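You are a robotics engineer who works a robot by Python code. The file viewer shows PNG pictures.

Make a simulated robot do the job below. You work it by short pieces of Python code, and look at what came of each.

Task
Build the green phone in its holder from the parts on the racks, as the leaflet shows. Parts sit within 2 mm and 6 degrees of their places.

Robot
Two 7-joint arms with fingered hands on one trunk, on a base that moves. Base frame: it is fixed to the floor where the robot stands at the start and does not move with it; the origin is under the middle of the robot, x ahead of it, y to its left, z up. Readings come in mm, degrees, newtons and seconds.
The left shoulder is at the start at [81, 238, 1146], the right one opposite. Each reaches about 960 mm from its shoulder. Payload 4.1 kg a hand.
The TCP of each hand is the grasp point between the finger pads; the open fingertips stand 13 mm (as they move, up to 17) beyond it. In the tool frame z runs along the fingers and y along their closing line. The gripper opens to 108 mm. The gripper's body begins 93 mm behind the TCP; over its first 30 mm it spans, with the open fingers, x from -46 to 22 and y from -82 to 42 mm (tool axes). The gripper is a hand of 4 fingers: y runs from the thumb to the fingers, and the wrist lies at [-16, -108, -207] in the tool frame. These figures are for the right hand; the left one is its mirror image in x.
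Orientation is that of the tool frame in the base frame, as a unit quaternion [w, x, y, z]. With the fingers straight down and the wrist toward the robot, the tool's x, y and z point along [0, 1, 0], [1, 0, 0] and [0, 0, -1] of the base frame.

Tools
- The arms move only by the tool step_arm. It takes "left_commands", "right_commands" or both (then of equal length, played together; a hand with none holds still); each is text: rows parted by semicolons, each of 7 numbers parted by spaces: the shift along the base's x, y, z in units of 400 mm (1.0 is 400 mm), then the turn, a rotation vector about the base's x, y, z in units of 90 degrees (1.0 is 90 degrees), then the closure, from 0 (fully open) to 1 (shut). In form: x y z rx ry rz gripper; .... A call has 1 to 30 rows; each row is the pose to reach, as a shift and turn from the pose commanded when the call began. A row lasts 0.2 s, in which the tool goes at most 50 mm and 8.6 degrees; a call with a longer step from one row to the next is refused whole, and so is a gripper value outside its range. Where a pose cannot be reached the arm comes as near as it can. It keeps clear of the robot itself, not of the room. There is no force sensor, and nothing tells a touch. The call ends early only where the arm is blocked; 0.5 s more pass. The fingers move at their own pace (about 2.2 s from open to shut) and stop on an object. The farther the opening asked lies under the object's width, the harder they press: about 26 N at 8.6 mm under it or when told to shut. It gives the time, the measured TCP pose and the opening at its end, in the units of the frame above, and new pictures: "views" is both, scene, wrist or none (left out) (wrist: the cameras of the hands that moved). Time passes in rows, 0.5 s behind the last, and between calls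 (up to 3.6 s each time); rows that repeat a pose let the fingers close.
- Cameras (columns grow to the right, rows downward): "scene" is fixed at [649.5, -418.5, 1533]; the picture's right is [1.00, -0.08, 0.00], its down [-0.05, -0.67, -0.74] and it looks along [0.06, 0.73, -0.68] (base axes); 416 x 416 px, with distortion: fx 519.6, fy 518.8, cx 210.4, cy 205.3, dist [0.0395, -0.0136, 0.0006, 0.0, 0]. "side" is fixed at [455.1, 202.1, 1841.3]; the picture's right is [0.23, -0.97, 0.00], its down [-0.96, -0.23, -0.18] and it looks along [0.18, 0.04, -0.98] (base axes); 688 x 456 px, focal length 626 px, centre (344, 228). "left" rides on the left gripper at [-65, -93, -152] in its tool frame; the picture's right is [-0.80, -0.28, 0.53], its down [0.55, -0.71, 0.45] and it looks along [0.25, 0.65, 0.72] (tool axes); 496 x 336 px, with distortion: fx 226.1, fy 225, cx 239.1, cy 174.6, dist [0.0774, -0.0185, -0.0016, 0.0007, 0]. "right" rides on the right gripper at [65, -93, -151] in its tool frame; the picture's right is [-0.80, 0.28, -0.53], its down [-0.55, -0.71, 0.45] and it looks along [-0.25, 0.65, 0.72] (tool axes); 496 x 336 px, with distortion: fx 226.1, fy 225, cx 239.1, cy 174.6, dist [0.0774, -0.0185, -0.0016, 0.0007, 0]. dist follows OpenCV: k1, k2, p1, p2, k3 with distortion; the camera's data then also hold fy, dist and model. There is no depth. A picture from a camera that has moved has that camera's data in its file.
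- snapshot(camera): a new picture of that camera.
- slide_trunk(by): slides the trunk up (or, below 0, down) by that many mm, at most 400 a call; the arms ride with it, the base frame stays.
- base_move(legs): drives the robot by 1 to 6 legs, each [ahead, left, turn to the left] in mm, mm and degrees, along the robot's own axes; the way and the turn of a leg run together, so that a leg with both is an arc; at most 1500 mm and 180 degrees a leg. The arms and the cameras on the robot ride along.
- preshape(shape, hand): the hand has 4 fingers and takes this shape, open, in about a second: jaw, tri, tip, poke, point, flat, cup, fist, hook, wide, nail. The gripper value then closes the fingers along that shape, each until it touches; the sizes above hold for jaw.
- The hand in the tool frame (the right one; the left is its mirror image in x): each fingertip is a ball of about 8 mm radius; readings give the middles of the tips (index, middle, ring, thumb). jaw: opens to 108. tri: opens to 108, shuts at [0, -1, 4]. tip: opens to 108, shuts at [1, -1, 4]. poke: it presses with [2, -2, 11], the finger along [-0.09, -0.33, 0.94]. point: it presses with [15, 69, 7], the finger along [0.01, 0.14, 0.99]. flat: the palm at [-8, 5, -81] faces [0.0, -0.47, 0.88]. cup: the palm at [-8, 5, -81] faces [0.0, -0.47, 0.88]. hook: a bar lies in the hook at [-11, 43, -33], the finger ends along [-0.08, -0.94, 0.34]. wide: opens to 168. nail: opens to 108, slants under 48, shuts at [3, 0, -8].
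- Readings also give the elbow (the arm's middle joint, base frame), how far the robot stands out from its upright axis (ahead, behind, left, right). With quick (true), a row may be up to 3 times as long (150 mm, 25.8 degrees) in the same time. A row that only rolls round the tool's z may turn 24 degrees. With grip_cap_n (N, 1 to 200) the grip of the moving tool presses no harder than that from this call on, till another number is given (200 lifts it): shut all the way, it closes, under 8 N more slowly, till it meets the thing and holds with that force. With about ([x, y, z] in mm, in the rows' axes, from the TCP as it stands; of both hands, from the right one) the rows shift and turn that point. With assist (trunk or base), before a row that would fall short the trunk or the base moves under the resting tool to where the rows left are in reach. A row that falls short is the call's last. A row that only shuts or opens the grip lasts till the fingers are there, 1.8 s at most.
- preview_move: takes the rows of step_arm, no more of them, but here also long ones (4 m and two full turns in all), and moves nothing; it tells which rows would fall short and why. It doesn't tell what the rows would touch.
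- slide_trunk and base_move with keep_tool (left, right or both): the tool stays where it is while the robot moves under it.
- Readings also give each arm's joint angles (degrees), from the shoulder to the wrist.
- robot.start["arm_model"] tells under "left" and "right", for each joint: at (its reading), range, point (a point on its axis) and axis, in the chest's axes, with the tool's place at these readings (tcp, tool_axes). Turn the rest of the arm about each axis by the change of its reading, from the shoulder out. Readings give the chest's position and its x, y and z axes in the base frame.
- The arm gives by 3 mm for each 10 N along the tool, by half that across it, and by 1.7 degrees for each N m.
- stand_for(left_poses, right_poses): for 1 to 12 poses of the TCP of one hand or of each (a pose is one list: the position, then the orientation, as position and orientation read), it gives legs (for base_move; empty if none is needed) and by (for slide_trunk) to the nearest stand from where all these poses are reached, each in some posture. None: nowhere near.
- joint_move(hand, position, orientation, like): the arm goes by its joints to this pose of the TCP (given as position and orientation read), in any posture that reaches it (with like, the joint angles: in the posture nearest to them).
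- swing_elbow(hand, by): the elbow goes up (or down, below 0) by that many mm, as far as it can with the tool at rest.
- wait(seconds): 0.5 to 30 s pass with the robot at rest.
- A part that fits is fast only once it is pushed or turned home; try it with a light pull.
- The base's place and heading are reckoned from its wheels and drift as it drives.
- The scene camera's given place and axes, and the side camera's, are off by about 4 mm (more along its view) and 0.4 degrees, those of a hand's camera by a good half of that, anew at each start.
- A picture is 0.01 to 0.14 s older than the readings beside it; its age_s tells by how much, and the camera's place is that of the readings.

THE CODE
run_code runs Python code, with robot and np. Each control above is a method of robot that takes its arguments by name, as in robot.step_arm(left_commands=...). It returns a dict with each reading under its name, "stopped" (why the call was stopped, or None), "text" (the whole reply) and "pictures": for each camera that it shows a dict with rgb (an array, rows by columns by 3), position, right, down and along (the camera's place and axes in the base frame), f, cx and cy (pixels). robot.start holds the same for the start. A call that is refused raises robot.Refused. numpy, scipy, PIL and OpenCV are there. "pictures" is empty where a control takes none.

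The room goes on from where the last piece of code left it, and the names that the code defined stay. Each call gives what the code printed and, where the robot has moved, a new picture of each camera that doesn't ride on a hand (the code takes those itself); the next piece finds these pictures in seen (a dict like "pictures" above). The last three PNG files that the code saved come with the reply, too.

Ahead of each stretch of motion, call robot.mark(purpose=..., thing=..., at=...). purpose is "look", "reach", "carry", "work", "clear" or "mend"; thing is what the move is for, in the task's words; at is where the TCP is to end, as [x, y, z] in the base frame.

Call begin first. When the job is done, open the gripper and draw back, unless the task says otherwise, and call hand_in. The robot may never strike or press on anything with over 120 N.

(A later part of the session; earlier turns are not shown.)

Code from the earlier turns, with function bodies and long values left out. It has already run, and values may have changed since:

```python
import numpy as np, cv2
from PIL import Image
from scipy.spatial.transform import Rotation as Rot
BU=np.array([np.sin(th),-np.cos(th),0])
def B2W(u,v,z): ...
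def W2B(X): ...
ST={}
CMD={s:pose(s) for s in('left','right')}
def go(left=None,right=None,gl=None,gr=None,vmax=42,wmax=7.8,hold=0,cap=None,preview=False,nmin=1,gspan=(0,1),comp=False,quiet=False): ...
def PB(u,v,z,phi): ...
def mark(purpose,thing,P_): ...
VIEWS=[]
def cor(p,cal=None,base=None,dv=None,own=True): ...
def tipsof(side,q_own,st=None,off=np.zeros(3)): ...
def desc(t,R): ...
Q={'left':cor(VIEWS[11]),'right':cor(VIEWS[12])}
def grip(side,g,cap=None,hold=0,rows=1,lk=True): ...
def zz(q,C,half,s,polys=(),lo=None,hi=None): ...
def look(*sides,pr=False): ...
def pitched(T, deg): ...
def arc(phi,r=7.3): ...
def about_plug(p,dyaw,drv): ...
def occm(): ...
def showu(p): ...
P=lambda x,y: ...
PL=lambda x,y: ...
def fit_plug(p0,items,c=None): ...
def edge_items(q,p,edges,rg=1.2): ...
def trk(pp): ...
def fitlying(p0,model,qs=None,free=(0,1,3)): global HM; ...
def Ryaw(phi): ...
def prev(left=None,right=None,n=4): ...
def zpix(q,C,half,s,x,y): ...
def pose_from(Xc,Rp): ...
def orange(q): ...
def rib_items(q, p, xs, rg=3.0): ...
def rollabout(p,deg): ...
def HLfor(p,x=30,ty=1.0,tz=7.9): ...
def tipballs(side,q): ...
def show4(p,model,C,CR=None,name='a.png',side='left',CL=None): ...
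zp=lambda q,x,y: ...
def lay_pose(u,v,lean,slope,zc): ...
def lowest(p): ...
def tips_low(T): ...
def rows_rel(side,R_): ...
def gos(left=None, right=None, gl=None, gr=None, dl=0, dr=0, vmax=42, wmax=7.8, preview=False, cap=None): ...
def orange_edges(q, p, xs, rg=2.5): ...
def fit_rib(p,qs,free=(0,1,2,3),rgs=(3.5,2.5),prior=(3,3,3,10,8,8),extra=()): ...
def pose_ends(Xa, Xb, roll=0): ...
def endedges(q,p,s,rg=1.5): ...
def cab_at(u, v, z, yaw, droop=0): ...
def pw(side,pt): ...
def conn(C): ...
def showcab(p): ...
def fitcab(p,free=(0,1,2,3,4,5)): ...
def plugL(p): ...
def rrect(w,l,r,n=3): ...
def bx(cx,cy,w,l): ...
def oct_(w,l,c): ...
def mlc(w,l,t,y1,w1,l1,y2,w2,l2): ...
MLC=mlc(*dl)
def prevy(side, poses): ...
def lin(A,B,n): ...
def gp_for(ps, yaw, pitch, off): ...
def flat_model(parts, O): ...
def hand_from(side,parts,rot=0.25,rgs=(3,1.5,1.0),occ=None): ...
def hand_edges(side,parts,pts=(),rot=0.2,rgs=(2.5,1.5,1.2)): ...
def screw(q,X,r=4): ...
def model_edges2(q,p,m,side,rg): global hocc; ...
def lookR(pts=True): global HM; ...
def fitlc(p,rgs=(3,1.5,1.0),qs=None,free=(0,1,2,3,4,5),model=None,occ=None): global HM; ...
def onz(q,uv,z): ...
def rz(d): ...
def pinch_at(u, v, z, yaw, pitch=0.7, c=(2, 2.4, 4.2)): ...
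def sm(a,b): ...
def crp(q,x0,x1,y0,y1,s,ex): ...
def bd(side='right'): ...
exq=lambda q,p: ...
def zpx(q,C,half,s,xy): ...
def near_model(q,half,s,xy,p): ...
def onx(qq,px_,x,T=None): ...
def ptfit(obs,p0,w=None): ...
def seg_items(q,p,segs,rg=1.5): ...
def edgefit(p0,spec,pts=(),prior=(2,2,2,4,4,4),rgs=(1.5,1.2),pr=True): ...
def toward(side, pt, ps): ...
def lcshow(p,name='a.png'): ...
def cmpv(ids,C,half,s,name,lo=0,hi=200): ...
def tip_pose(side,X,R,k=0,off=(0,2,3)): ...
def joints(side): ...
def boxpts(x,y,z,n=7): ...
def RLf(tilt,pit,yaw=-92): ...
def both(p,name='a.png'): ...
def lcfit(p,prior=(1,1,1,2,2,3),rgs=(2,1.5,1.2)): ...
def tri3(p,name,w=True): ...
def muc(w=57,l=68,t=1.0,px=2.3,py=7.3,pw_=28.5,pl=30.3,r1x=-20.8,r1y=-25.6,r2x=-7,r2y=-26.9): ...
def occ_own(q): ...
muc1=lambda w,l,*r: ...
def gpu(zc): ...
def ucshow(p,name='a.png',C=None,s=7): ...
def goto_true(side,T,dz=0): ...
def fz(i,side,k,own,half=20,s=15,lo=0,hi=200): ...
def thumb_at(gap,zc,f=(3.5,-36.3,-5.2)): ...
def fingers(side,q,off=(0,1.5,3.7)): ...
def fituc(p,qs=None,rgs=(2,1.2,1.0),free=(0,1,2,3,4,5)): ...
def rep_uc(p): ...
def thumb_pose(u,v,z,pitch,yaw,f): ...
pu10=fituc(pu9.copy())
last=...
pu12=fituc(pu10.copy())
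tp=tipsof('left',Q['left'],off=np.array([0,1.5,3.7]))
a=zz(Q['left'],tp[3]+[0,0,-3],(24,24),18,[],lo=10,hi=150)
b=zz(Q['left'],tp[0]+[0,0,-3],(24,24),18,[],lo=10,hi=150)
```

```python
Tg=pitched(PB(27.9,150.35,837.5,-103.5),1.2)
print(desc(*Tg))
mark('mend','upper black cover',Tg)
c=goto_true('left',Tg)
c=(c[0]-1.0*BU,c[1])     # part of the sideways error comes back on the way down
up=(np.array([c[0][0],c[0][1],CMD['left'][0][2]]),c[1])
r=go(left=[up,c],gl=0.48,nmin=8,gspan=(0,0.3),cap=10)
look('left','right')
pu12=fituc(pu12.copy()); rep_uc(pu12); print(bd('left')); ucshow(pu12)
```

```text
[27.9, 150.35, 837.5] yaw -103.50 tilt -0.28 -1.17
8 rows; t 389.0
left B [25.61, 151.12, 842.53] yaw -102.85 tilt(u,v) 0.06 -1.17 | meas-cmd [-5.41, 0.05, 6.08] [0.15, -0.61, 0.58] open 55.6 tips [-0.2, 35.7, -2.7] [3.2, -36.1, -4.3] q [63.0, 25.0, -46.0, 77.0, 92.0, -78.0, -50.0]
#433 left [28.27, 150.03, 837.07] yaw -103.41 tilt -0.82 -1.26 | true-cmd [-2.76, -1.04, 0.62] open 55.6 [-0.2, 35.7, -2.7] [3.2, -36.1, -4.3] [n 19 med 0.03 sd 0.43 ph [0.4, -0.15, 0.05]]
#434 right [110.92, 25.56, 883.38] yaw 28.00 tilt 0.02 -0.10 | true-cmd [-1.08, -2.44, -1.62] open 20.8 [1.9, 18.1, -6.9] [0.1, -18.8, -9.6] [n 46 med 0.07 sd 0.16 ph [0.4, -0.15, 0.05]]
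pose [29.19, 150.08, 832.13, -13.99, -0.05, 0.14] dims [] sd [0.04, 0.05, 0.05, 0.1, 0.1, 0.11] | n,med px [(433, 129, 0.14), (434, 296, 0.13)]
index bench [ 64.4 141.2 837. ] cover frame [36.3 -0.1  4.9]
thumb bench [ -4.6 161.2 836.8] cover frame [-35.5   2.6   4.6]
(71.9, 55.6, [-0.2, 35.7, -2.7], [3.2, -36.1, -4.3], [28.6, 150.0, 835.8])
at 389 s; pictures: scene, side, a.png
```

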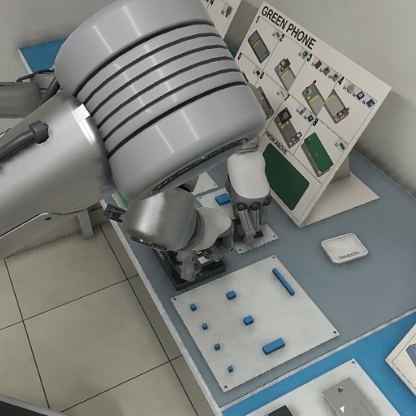

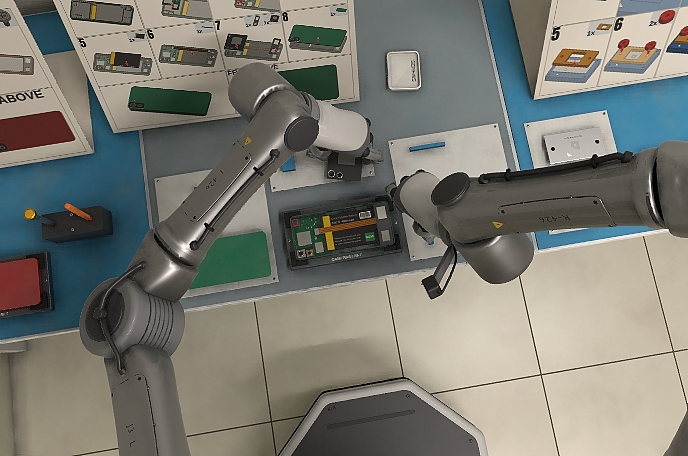

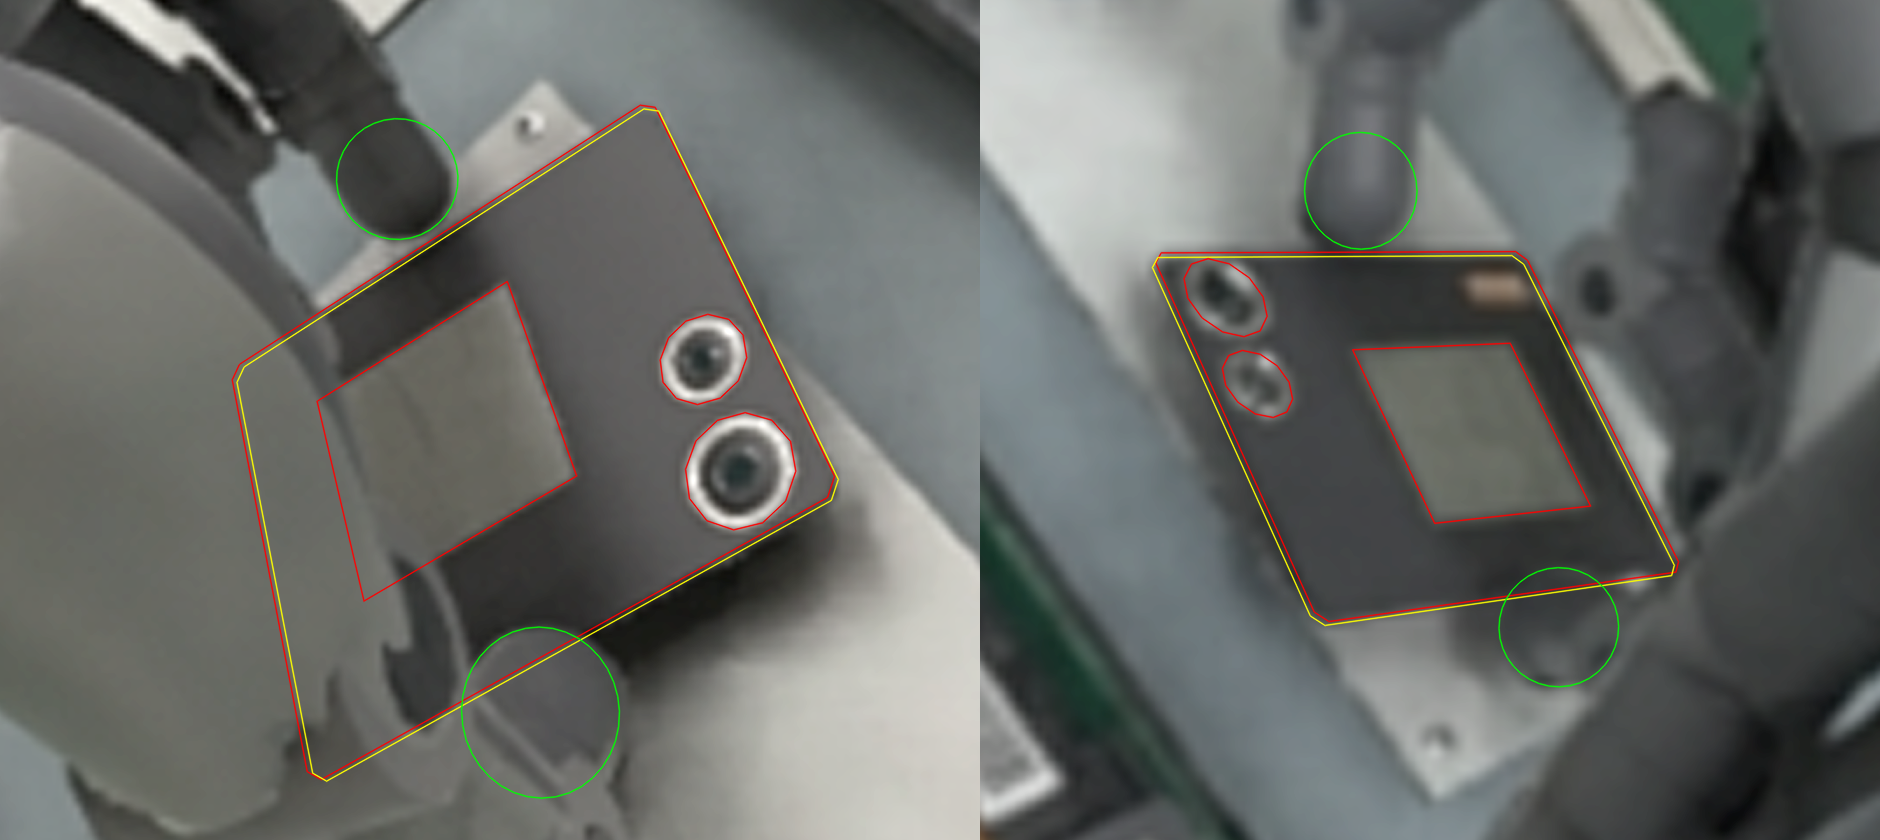

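```python
mark('reach','upper black cover',Q['left']['tool'])
r=grip('left',0.605,cap=5,hold=3)
print(r['stopped'],bd('left'),ST['left_fingertips'][1])
pu13=fituc(pu12.copy()); print(pu13.round(2))
rep_uc(pu13); ucshow(pu13)
```

```text
#435 left [27.95, 150.13, 837.17] yaw -103.39 tilt -0.79 -1.26 | true-cmd [-3.08, -0.95, 0.72] open 39.9 [-0.9, 28.4, -8.4] [0.7, -27.8, -9.0] [n 19 med 0.03 sd 0.43 ph [0.4, -0.15, 0.05]]
#436 right [110.91, 25.53, 883.43] yaw 28.01 tilt 0.02 -0.09 | true-cmd [-1.09, -2.47, -1.57] open 20.8 [1.9, 18.1, -6.9] [0.1, -18.8, -9.6] [n 43 med 0.08 sd 0.17 ph [0.4, -0.15, 0.05]]
None (56.23, 39.9, [-0.9, 28.4, -8.4], [0.7, -27.8, -9.0], [29.2, 148.3, 835.2]) [9.4, -3.9, -50.6]
pose [32.17, 149.67, 831.87, -16.8, 0.09, -0.31] dims [] sd [0.14, 0.09, 0.12, 0.24, 0.19, 0.37] | n,med px [(435, 78, 0.34), (436, 153, 0.14)]
[ 32.2 149.7 831.9 -16.8   0.1  -0.3]
index bench [ 56.7 142.4 842.6] cover frame [25.7  0.2 10.6]
thumb bench [  2.4 157.  841.8] cover frame [-30.5  -1.6  10.1]
at 391 s; pictures: scene, side, a.png
```

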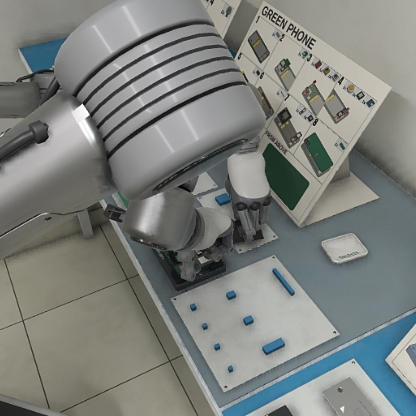

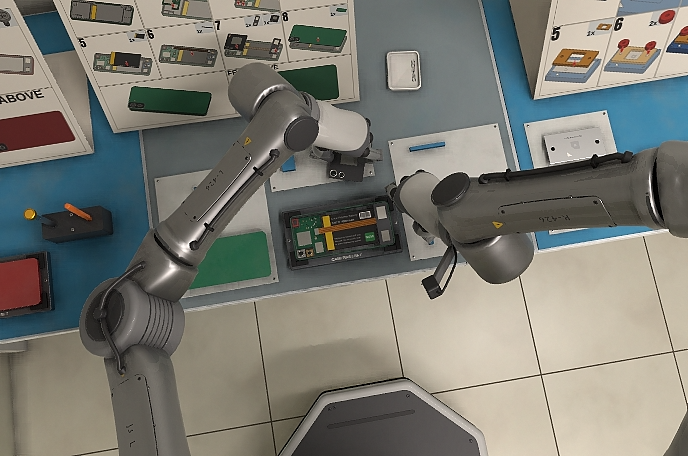

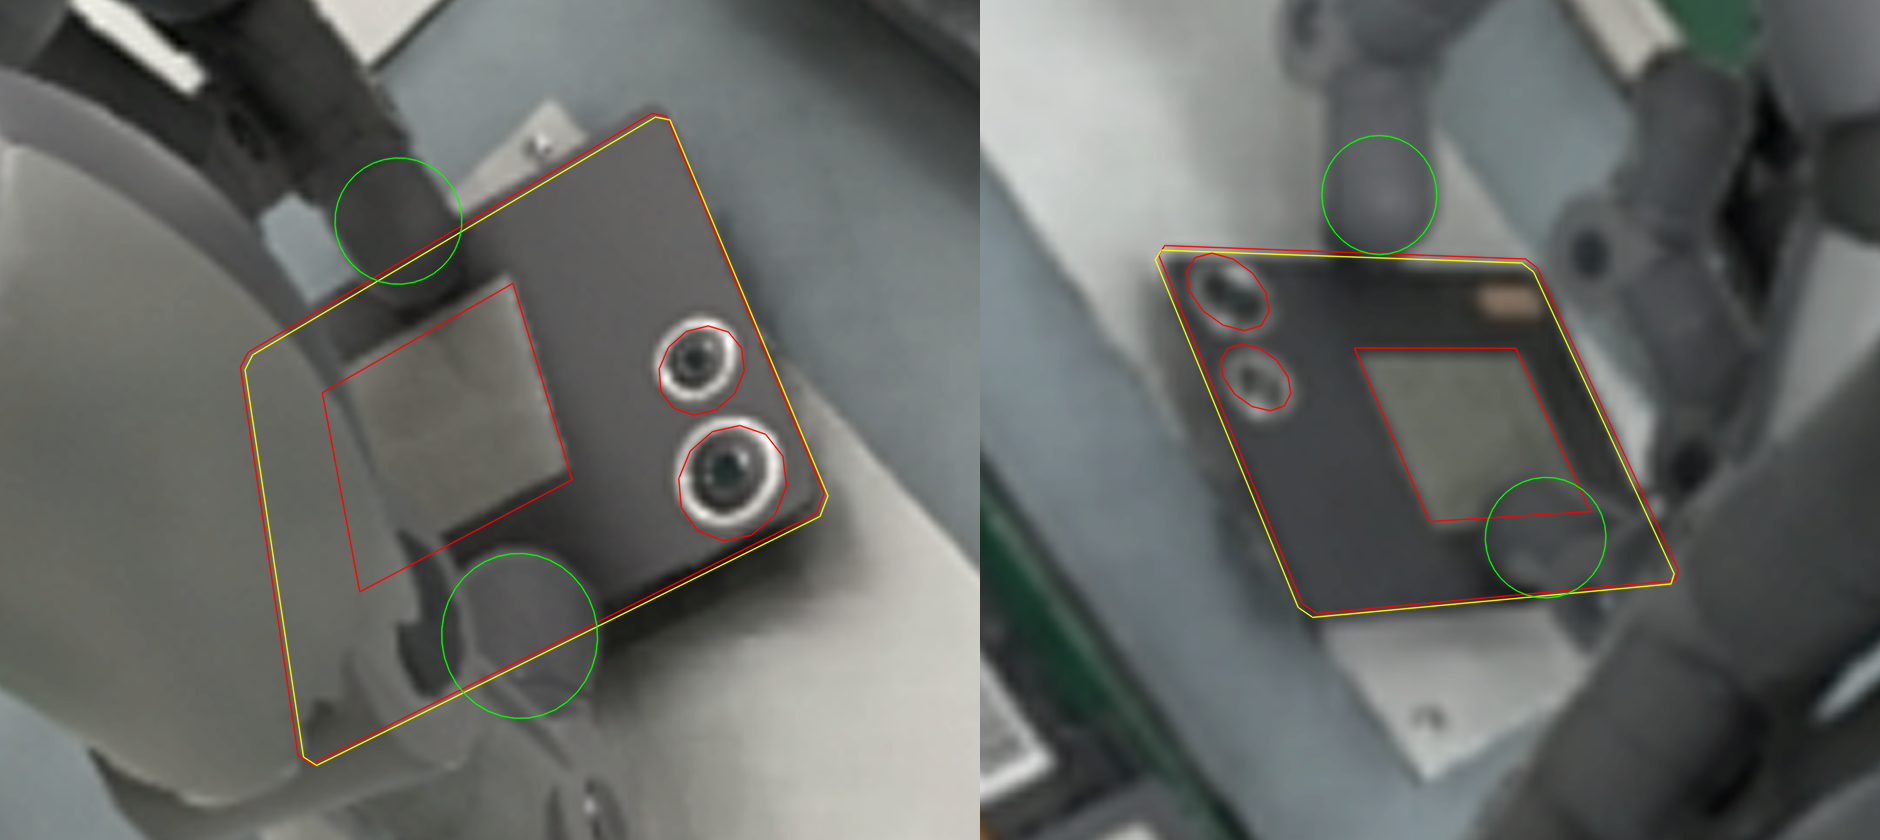

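```python
p=pu13.copy(); p[0]+=1.5
pu13=fituc(p,rgs=(3,2,1.5,1.0)); print(pu13.round(2))
rep_uc(pu13); ucshow(pu13)
tp=tipsof('left',Q['left'],off=np.array([0,1.5,3.7]))
a=zz(Q['right'],tp[3]+[0,0,-3],(16,20),22,[],lo=10,hi=150)
b=zz(Q['left'],tp[0]+[0,0,-3],(20,20),22,[],lo=10,hi=120)
Image.fromarray(np.hstack([a,b])).save('b.png')
```

```text
pose [33.62, 149.18, 832.0, -16.87, -0.02, -0.29] dims [] sd [0.04, 0.05, 0.06, 0.11, 0.1, 0.13] | n,med px [(435, 131, 0.23), (436, 265, 0.13)]
[ 33.6 149.2 832.  -16.9  -0.   -0.3]
index bench [ 56.7 142.4 842.6] cover frame [24.1  0.2 10.5]
thumb bench [  2.4 157.  841.8] cover frame [-32.1  -1.6  10. ]
at 391 s; pictures: a.png, b.png
```

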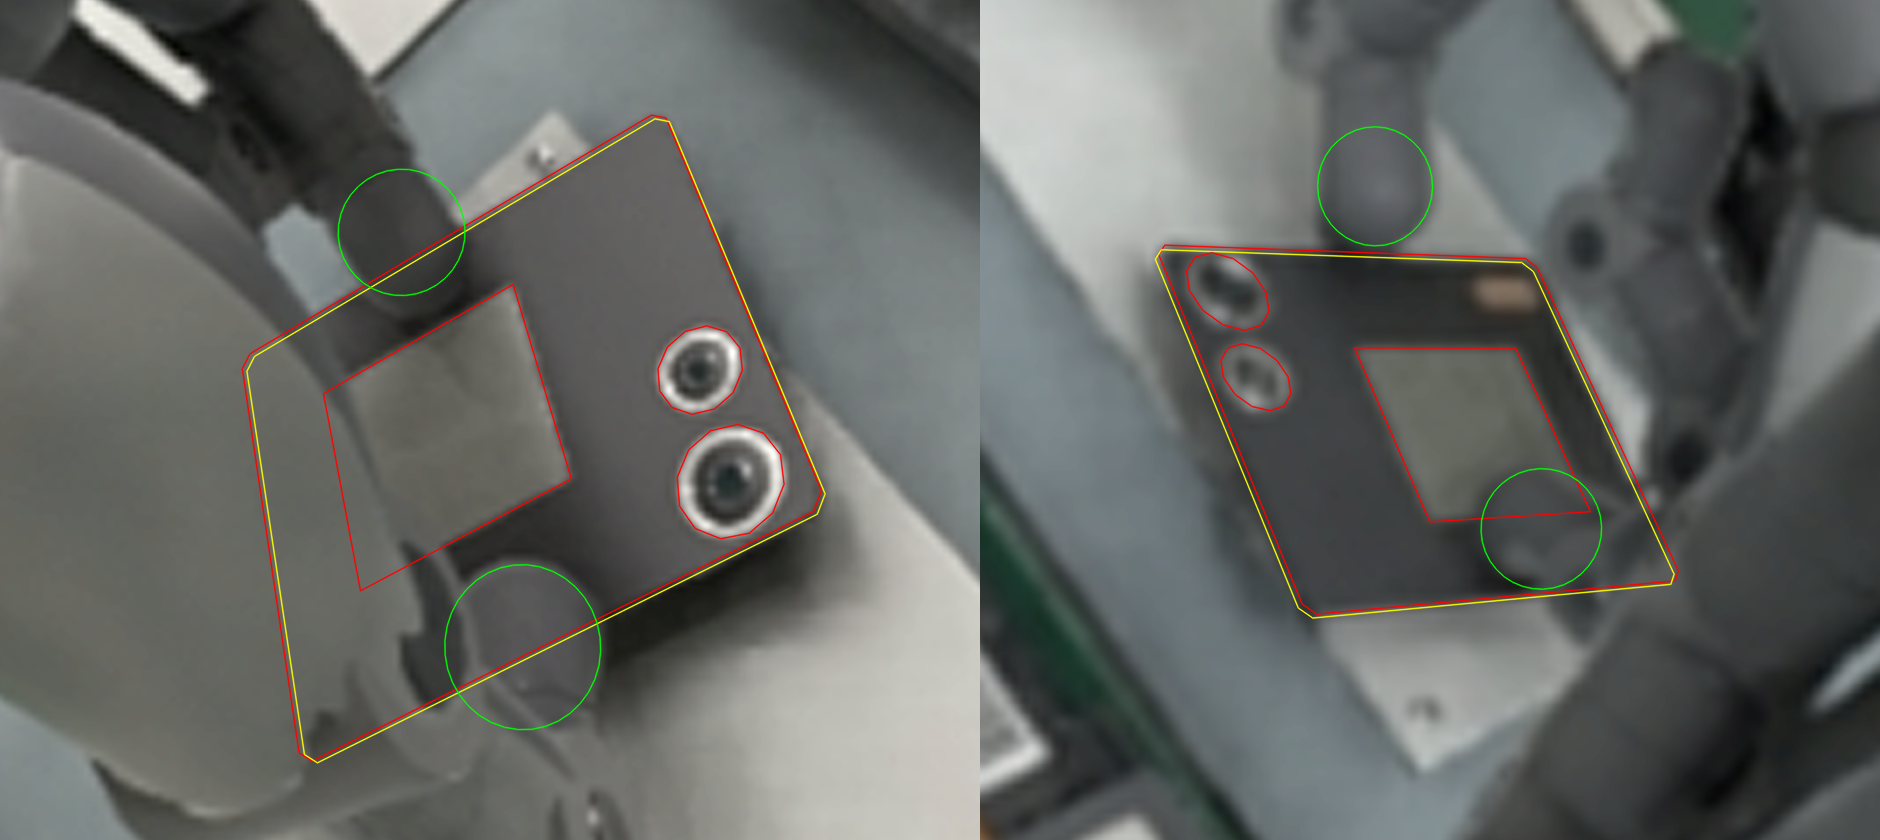

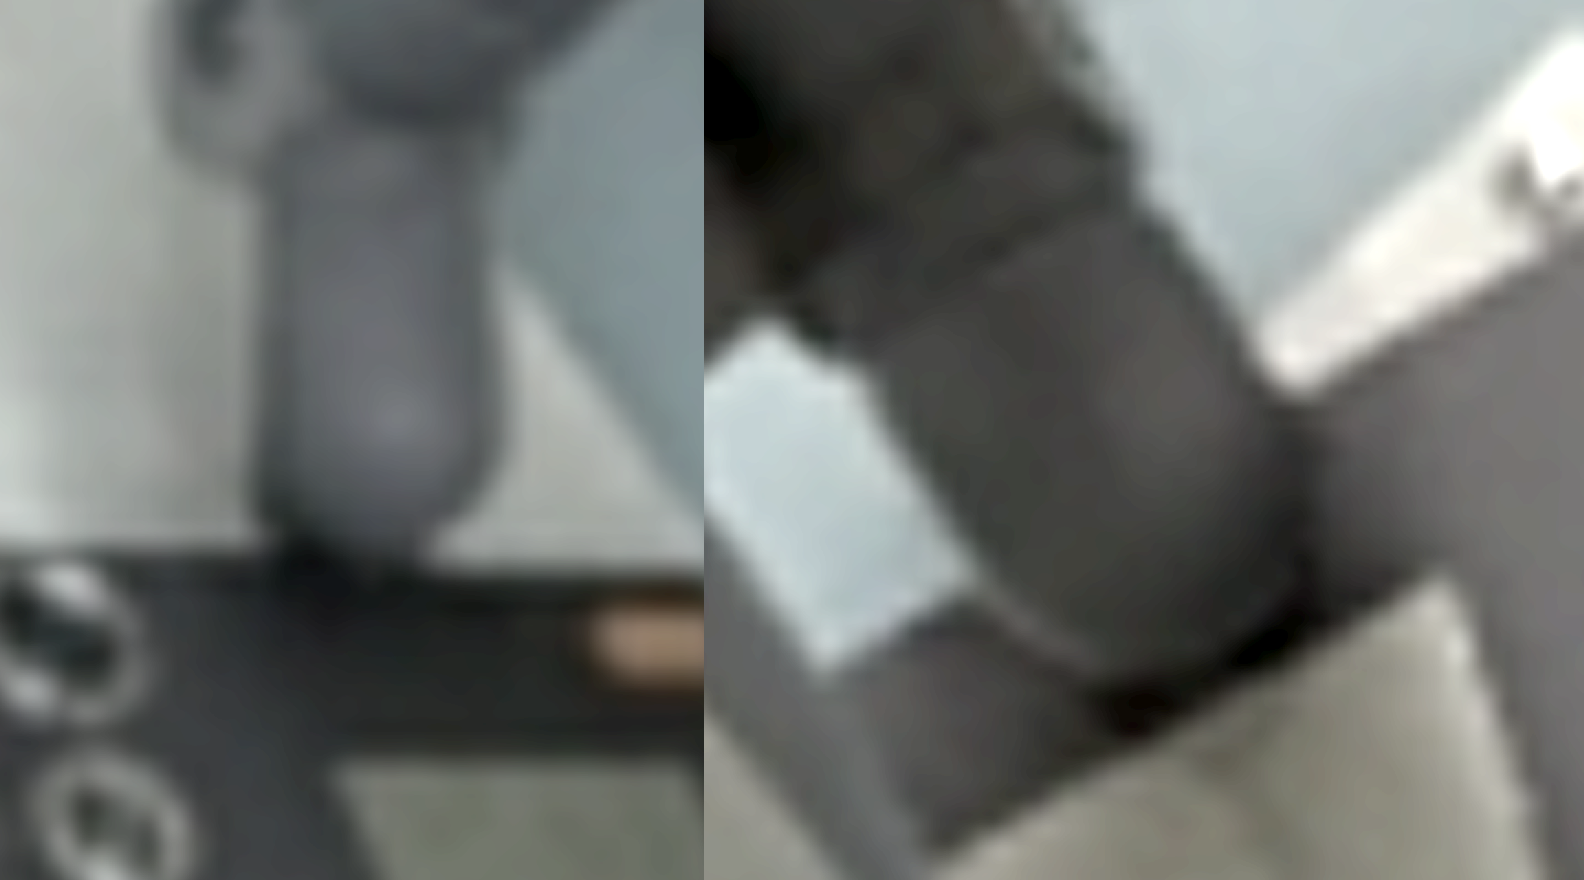

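```python
for i in (384,386,387,389): print(i,VIEWS[i]['st']['left_fingertips'])
for i in range(383,393): print(i,VIEWS[i]['cam'],VIEWS[i]['t'])
C=B2W(20,137,832)
ims=[zz(cor(VIEWS[i]),C,(62,52),5,[],lo=0,hi=190) for i in (386,387,389)]
Image.fromarray(np.hstack(ims)).save('a.png')
ids=[i for i in range(383,393) if VIEWS[i]['cam']=='right'][:3]
ims=[zz(cor(VIEWS[i]),C,(44,44),7,[],lo=0,hi=190) for i in ids]
Image.fromarray(np.hstack(ims)).save('b.png'); print(ids)
```

```text
384 [[-9.4, 39.7, 4.5], [9.2, 39.2, 3.7], [27.1, -8.2, -60.1], [3.9, -41.3, 3.2]]
386 [[-9.4, 39.7, 4.5], [9.6, 39.9, 4.2], [26.6, -6.7, -60.4], [4.0, -41.5, 3.6]]
387 [[-9.5, 31.8, 3.5], [10.1, 33.2, 4.0], [26.6, -6.7, -60.4], [4.3, -41.5, 2.0]]
389 [[-9.6, 16.8, 4.3], [8.9, 21.0, 4.0], [27.3, -5.4, -69.1], [1.2, -23.9, 2.4]]
383 right 338.8
384 left 339.9
385 right 339.9
386 left 340.8
387 left 341.5
388 right 341.5
389 left 343.0
390 right 343.0
391 left 343.0
392 right 343.0
[383, 385, 388]
at 391 s; pictures: a.png, b.png
```

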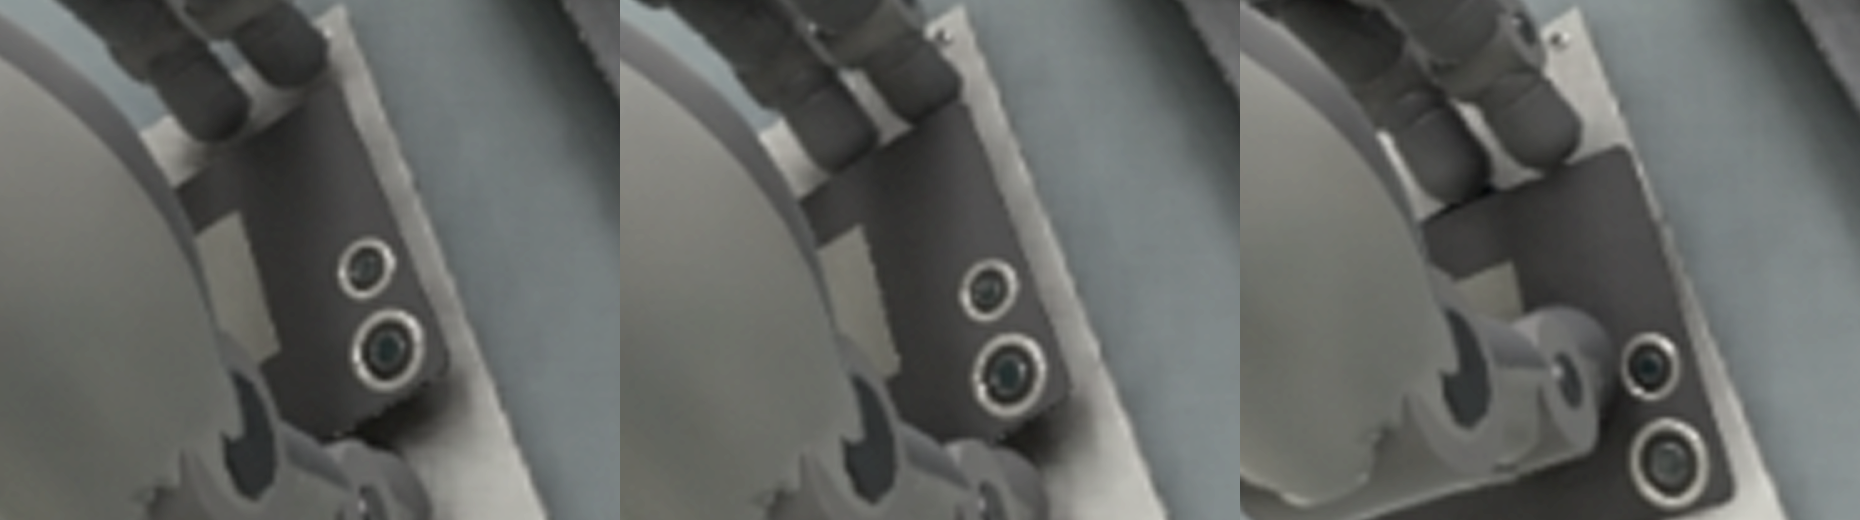

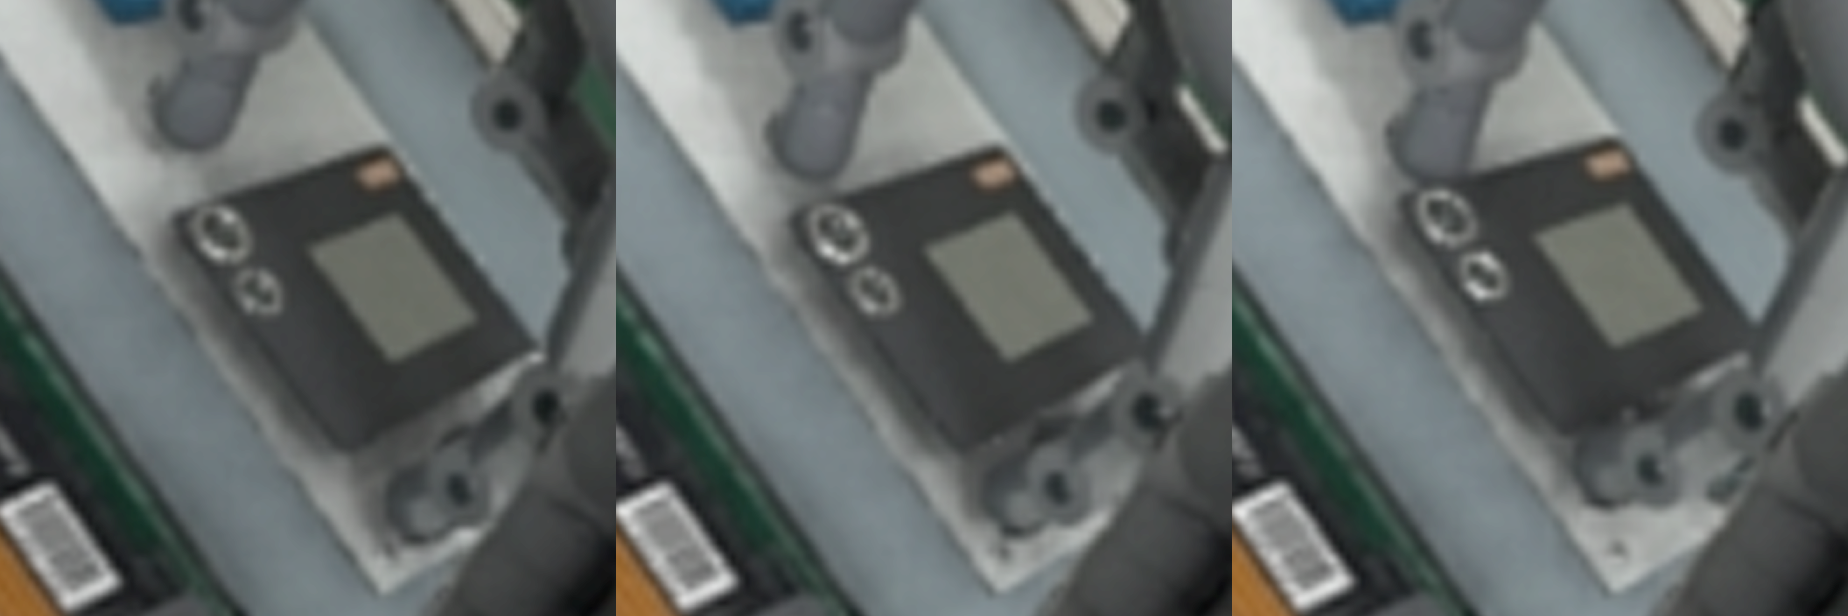

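```python
def dump(side,a,b):
    for i in range(a,b):
        p=VIEWS[i]
        if p['cam']!=side or 'st' not in p: continue
        q=cor(p); t,R=q['tool']; f0=np.array(p['st'][side+'_fingertips']); f=f0+[0,1.5,3.7]
        print(i,p['t'],desc(t,R),'op',p['st'][side+'_opening'],'idx',W2B(t+R@f[0]).round(1),'mid',W2B(t+R@f[1]).round(1),'thb',W2B(t+R@f[3]).round(1),'ringz',f0[2][2])
dump('left',184,236)
print()
dump('right',320,368)
print(np.ptp(np.vstack([np.array(m[0]) if isinstance(m,tuple) else np.array(m) for m in MLC[:1]]),axis=0) if True else '')
print(type(MLC),type(MLC[0]))
```

```text
ringz -61.4
192 153.5 [-208.55, 127.45, 868.63] yaw -87.63 tilt 0.04 -0.73 op 79.6 idx [-160.1  120.8  861. ] mid [-160.6  138.5  861.7] thb [-256.   130.   861.2] ringz -70.9
193 156.2 [17.15, 29.15, 859.04] yaw -89.09 tilt -0.05 -0.52 op 69.8 idx [ 60.4  21.7 851.7] mid [ 60.2  38.5 851.7] thb [-23.9  33.7 851.9] ringz -59.1
195 160.4 [-183.98, 97.58, 882.13] yaw -0.40 tilt 0.04 -0.28 op 99.0 idx [-181.4  159.6  874.8] mid [-194.6   96.2  924.6] thb [-190.5   38.9  876.3] ringz -59.1
197 160.4 [-183.96, 97.56, 882.11] yaw -0.41 tilt 0.03 -0.29 op 99.0 idx [-181.4  159.5  874.8] mid [-194.6   96.2  924.6] thb [-190.4   38.9  876.2] ringz -59.1
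199 177.3 [-133.73, 95.1, 840.49] yaw 0.66 tilt 1.21 5.93 op 53.2 idx [-132.9  125.5  843.3] mid [-137.    92.   890.6] thb [-134.7   65.2  841.5] ringz -61.2
201 177.3 [-133.73, 95.09, 840.5] yaw 0.66 tilt 1.21 5.93 op 53.2 idx [-132.9  125.5  843.3] mid [-137.    92.   890.6] thb [-134.7   65.2  841.5] ringz -61.2
203 178.3 [-134.6, 94.63, 835.44] yaw 0.68 tilt 1.21 5.92 op 55.7 idx [-135.7  130.7  836.3] mid [-138.6   90.8  884. ] thb [-136.9   59.8  836.1] ringz -59.6
205 179.6 [-136.13, 103.52, 836.01] yaw 0.68 tilt 1.17 5.93 op 55.7 idx [-137.3  139.6  836.9] mid [-140.1   99.7  884.6] thb [-138.5   68.7  836.8] ringz -59.6
207 181.2 [-134.02, 104.44, 834.89] yaw 0.68 tilt 1.29 5.94 op 52.7 idx [-134.4  137.8  836.8] mid [-137.5  100.4  890.4] thb [-135.2   71.8  837.6] ringz -65.2
209 183.0 [-133.08, 104.64, 839.41] yaw 0.69 tilt 1.20 5.90 op 52.0 idx [-132.6  137.3  841.1] mid [-135.4  101.3  898.8] thb [-134.2   72.7  842.6] ringz -70.1
211 185.3 [-198.62, 129.72, 840.98] yaw 0.68 tilt 1.51 5.78 op 51.4 idx [-198.1  162.4  842.9] mid [-201.   126.1  900.3] thb [-199.9   99.4  843.5] ringz -70.1
213 191.0 [-199.18, 127.44, 864.02] yaw -91.36 tilt -0.08 0.06 op 102.2 idx [-141.   117.1  854.5] mid [-142.8  136.1  856.2] thb [-258.6  136.7  858.8] ringz -60.2
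215 192.7 [-199.45, 128.26, 840.49] yaw -91.39 tilt -0.03 -0.60 op 98.5 idx [-146.2  117.8  831.3] mid [-143.   136.9  833.4] thb [-252.9  137.   833.3] ringz -59.1
216 193.8 [-199.56, 128.25, 840.53] yaw -91.38 tilt -0.03 -0.60 op 79.5 idx [-148.5  117.3  833.3] mid [-147.3  135.3  833.6] thb [-243.7  134.2  833.2] ringz -61.0
218 195.2 [-194.97, 126.47, 865.15] yaw -91.41 tilt -0.12 -0.68 op 80.7 idx [-143.6  116.5  858.1] mid [-143.4  134.3  858. ] thb [-239.7  132.2  859. ] ringz -69.1
219 196.4 [-195.0, 126.43, 865.16] yaw -91.45 tilt -0.14 -0.70 op 80.7 idx [-143.6  116.4  858.1] mid [-143.4  134.2  858.1] thb [-239.7  132.1  859. ] ringz -69.1
220 199.5 [15.25, 30.19, 862.24] yaw -89.93 tilt -0.20 -0.48 op 80.7 idx [ 66.8  21.5 855. ] mid [ 66.6  39.3 854.9] thb [-29.6  34.7 856.2] ringz -69.1
222 199.5 [15.25, 30.2, 862.24] yaw -89.93 tilt -0.20 -0.49 op 80.7 idx [ 66.8  21.5 855. ] mid [ 66.6  39.3 854.9] thb [-29.6  34.7 856.2] ringz -69.1
224 200.9 [15.39, 31.45, 857.64] yaw -89.45 tilt -0.30 -0.43 op 80.6 idx [ 67.   23.2 850.4] mid [ 66.7  41.  850.3] thb [-31.4  35.6 850.3] ringz -65.4
226 201.6 [16.36, 30.38, 857.9] yaw -89.44 tilt -0.21 -0.39 op 80.3 idx [ 68.   22.2 850.6] mid [ 67.6  39.9 850.5] thb [-30.4  34.5 850.6] ringz -65.0
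228 202.4 [15.12, 30.33, 857.3] yaw -89.45 tilt -0.25 -0.47 op 80.3 idx [ 66.8  22.1 850.1] mid [ 66.4  39.9 850. ] thb [-31.7  34.5 849.9] ringz -65.0
230 203.7 [14.87, 30.34, 857.09] yaw -89.45 tilt -0.30 -0.53 op 88.5 idx [ 68.2  21.7 849.3] mid [ 67.9  40.  849.9] thb [-37.3  35.8 850.7] ringz -60.6
232 205.8 [13.62, 157.91, 872.73] yaw -89.57 tilt 0.05 -0.12 op 71.1 idx [ 59.2 149.7 864.2] mid [ 57.6 168.1 864.9] thb [-27.5 161.  865.5] ringz -60.8
234 207.1 [13.82, 157.8, 872.6] yaw -89.53 tilt 0.15 -0.15 op 71.0 idx [ 58.1 149.2 864.1] mid [ 58.1 167.8 865.7] thb [-28.2 162.6 866.4] ringz -60.6

320 276.1 [-34.6, 31.04, 842.88] yaw -0.15 tilt 3.42 -0.13 op 10.9 idx [-36.6  45.4 846.2] mid [-25.8  25.6 890.7] thb [-35.6  17.6 847.7] ringz -60.5
322 280.9 [204.3, 62.36, 843.81] yaw -100.99 tilt -1.03 -2.30 op 22.8 idx [225.3  61.  847.7] mid [197.4  54.1 890.7] thb [186.1  66.3 847.7] ringz -60.5
323 282.4 [204.88, 58.73, 833.01] yaw -101.36 tilt -1.10 -2.25 op 22.9 idx [225.9  57.2 836.9] mid [198.   50.6 879.9] thb [186.8  62.8 836.9] ringz -60.5
325 285.2 [204.76, 59.16, 850.41] yaw -101.41 tilt -1.09 -2.20 op 0.0 idx [210.9  60.4 855.2] mid [198.8  51.9 902.4] thb [199.4  61.8 856.1] ringz -63.3
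327 287.0 [190.9, 78.34, 830.4] yaw -97.82 tilt -0.34 -2.45 op 24.3 idx [212.7  77.2 835.7] mid [184.8  70.2 877.5] thb [172.5  80.7 835. ] ringz -60.8
329 288.0 [192.33, 78.95, 826.08] yaw -97.89 tilt -0.30 -2.55 op 24.3 idx [214.1  77.7 831.5] mid [186.1  70.8 873.2] thb [174.   81.3 830.7] ringz -60.8
331 288.7 [191.59, 78.75, 825.45] yaw -97.82 tilt -0.08 -2.70 op 24.6 idx [213.4  77.5 830.9] mid [185.3  70.4 872.5] thb [173.2  81.3 831. ] ringz -60.8
332 289.4 [191.38, 78.36, 825.96] yaw -97.82 tilt -0.05 -2.67 op 13.2 idx [207.9  77.5 830.7] mid [185.1  70.  873. ] thb [177.4  81.8 830.8] ringz -60.8
334 291.3 [193.79, 94.08, 828.86] yaw -97.84 tilt -0.05 -2.74 op 0.1 idx [201.5  96.1 832.3] mid [187.6  84.4 875.7] thb [187.8  96.5 832.6] ringz -60.2
336 293.3 [201.44, 84.97, 830.88] yaw -124.72 tilt -0.39 -0.50 op 22.2 idx [220.3  74.7 834.6] mid [193.4  78.8 878. ] thb [186.1  95.5 835.5] ringz -60.2
338 294.5 [202.53, 84.95, 825.82] yaw -124.75 tilt -0.43 -0.57 op 23.1 idx [220.5  74.6 830.2] mid [194.4  78.8 872.9] thb [187.2  95.4 830.4] ringz -60.2
339 295.2 [202.25, 84.95, 825.93] yaw -124.74 tilt -0.40 -0.60 op 13.9 idx [218.   76.6 829.9] mid [194.1  78.8 873. ] thb [190.9  94.5 829.6] ringz -60.2
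341 297.3 [210.05, 110.76, 824.31] yaw -109.87 tilt -0.65 -0.45 op 5.8 idx [219.9 111.1 830.1] mid [204.7 103.1 882.8] thb [205.2 113.8 830.6] ringz -69.0
344 298.9 [217.27, 126.67, 825.49] yaw -106.71 tilt -0.39 -0.77 op 0.1 idx [226.2 128.1 830.2] mid [212.6 118.4 883.1] thb [214.9 130.8 830.6] ringz -69.0
346 301.4 [240.66, 211.64, 822.99] yaw -95.95 tilt -0.40 -0.44 op 0.1 idx [249.8 213.6 826.3] mid [238.1 202.8 880.6] thb [237.6 215.2 828.1] ringz -69.0
347 301.4 [240.72, 211.56, 823.22] yaw -95.91 tilt -0.38 -0.42 op 0.1 idx [249.8 213.5 826.6] mid [238.1 202.7 880.9] thb [237.6 215.1 828.4] ringz -69.0
349 303.2 [230.09, 186.29, 824.9] yaw -90.70 tilt 0.26 -0.77 op 24.4 idx [252.  188.1 828.7] mid [226.  176.3 871.3] thb [211.4 186.4 830.5] ringz -60.5
350 304.0 [229.85, 182.25, 824.36] yaw -94.39 tilt 0.16 -0.75 op 24.4 idx [251.8 182.7 828.1] mid [225.2 172.6 870.8] thb [211.2 183.6 830. ] ringz -60.5
351 304.6 [230.35, 181.96, 824.08] yaw -94.56 tilt 0.33 -0.80 op 24.9 idx [250.8 182.3 828.6] mid [225.6 172.2 870.5] thb [211.7 183.3 829.7] ringz -60.5
353 305.9 [230.05, 180.27, 823.44] yaw -94.59 tilt 0.24 -0.84 op 15.0 idx [247.2 181.  827.5] mid [225.6 171.1 875.6] thb [216.5 182.7 828.6] ringz -65.1
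355 307.0 [230.82, 179.5, 823.67] yaw -94.63 tilt 0.10 -0.78 op 13.3 idx [245.8 180.3 828.1] mid [227.7 170.9 882.9] thb [217.3 182.  828.8] ringz -68.6
357 308.6 [231.47, 178.89, 826.55] yaw -94.62 tilt 0.08 -0.78 op 11.1 idx [247.  179.7 830.1] mid [227.7 170.5 881.8] thb [219.  181.1 831.8] ringz -65.9
359 312.7 [192.14, 104.37, 842.78] yaw -0.02 tilt 0.95 0.40 op 0.0 idx [189.6 114.1 847.5] mid [201.1 102.3 897. ] thb [189.9  99.3 848.2] ringz -65.9
361 317.2 [78.86, 9.0, 856.76] yaw 98.46 tilt -10.50 -8.39 op 0.0 idx [ 70.5   5.1 859.5] mid [ 72.8  28.2 907.9] thb [ 81.9   8.3 862.8] ringz -67.5
363 318.2 [78.1, 7.46, 851.36] yaw 98.63 tilt -8.38 -11.54 op 0.0 idx [ 69.6   3.4 853.5] mid [ 69.1  24.8 902.7] thb [ 80.8   6.5 857.5] ringz -67.5
365 319.1 [78.92, 9.04, 848.35] yaw 98.65 tilt -8.30 -11.64 op 0.0 idx [ 70.4   5.  850.5] mid [ 69.8  26.3 899.7] thb [ 81.6   8.1 854.5] ringz -67.5
367 320.6 [79.34, 9.07, 848.35] yaw 98.64 tilt -8.29 -11.65 op 9.4 idx [ 64.7   5.7 849.5] mid [ 71.6  25.6 893.1] thb [ 89.3  10.8 855.5] ringz -60.1
[22.  69.1]
<class 'list'> <class 'tuple'>
at 391 s; pictures: none, as the robot has not moved
```

```python
def rawcrop(i,x0,x1,y0,y1,s):
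    a=VIEWS[i]['rgb'][y0:y1,x0:x1]
    a=np.array(Image.fromarray(a).resize(((x1-x0)*s,(y1-y0)*s),Image.BICUBIC))
    a=a.copy(); 
    for x in range(0,a.shape[1],20*s): a[::6,x]=(255,0,0)
    for y in range(0,a.shape[0],20*s): a[y,::6]=(255,0,0)
    return a
B=(160,360,60,260)
Image.fromarray(np.vstack([np.hstack([rawcrop(i,*B,3) for i in (188,190,192)]),np.hstack([rawcrop(i,*B,3) for i in (216,218,220)]),np.hstack([rawcrop(i,*B,3) for i in (224,226,228)])])).save('a.png')
dump('left',184,193)
```

```text
184 145.5 [-181.04, 130.48, 864.62] yaw -89.87 tilt -0.08 -0.25 op 57.0 idx [-143.2  130.6  864.4] mid [-183.4  139.7  911.1] thb [-217.1  133.7  864.5] ringz -59.8
186 149.1 [-180.75, 130.58, 864.46] yaw -89.92 tilt -0.03 -0.27 op 101.4 idx [-119.3  121.9  857.1] mid [-121.6  140.7  856.4] thb [-237.7  137.7  858.7] ringz -59.8
188 150.4 [-212.88, 129.24, 844.32] yaw -88.07 tilt -0.17 -1.30 op 99.8 idx [-154.   122.3  837.8] mid [-154.   141.2  837.3] thb [-268.3  134.   835.1] ringz -58.5
190 152.0 [-213.74, 128.95, 844.51] yaw -87.62 tilt 0.02 -0.75 op 81.1 idx [-164.9  121.7  837.4] mid [-164.7  141.6  837.6] thb [-261.2  131.5  837.1] ringz -61.4
192 153.5 [-208.55, 127.45, 868.63] yaw -87.63 tilt 0.04 -0.73 op 79.6 idx [-160.1  120.8  861. ] mid [-160.6  138.5  861.7] thb [-256.   130.   861.2] ringz -70.9
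at 391 s; pictures: a.png
```

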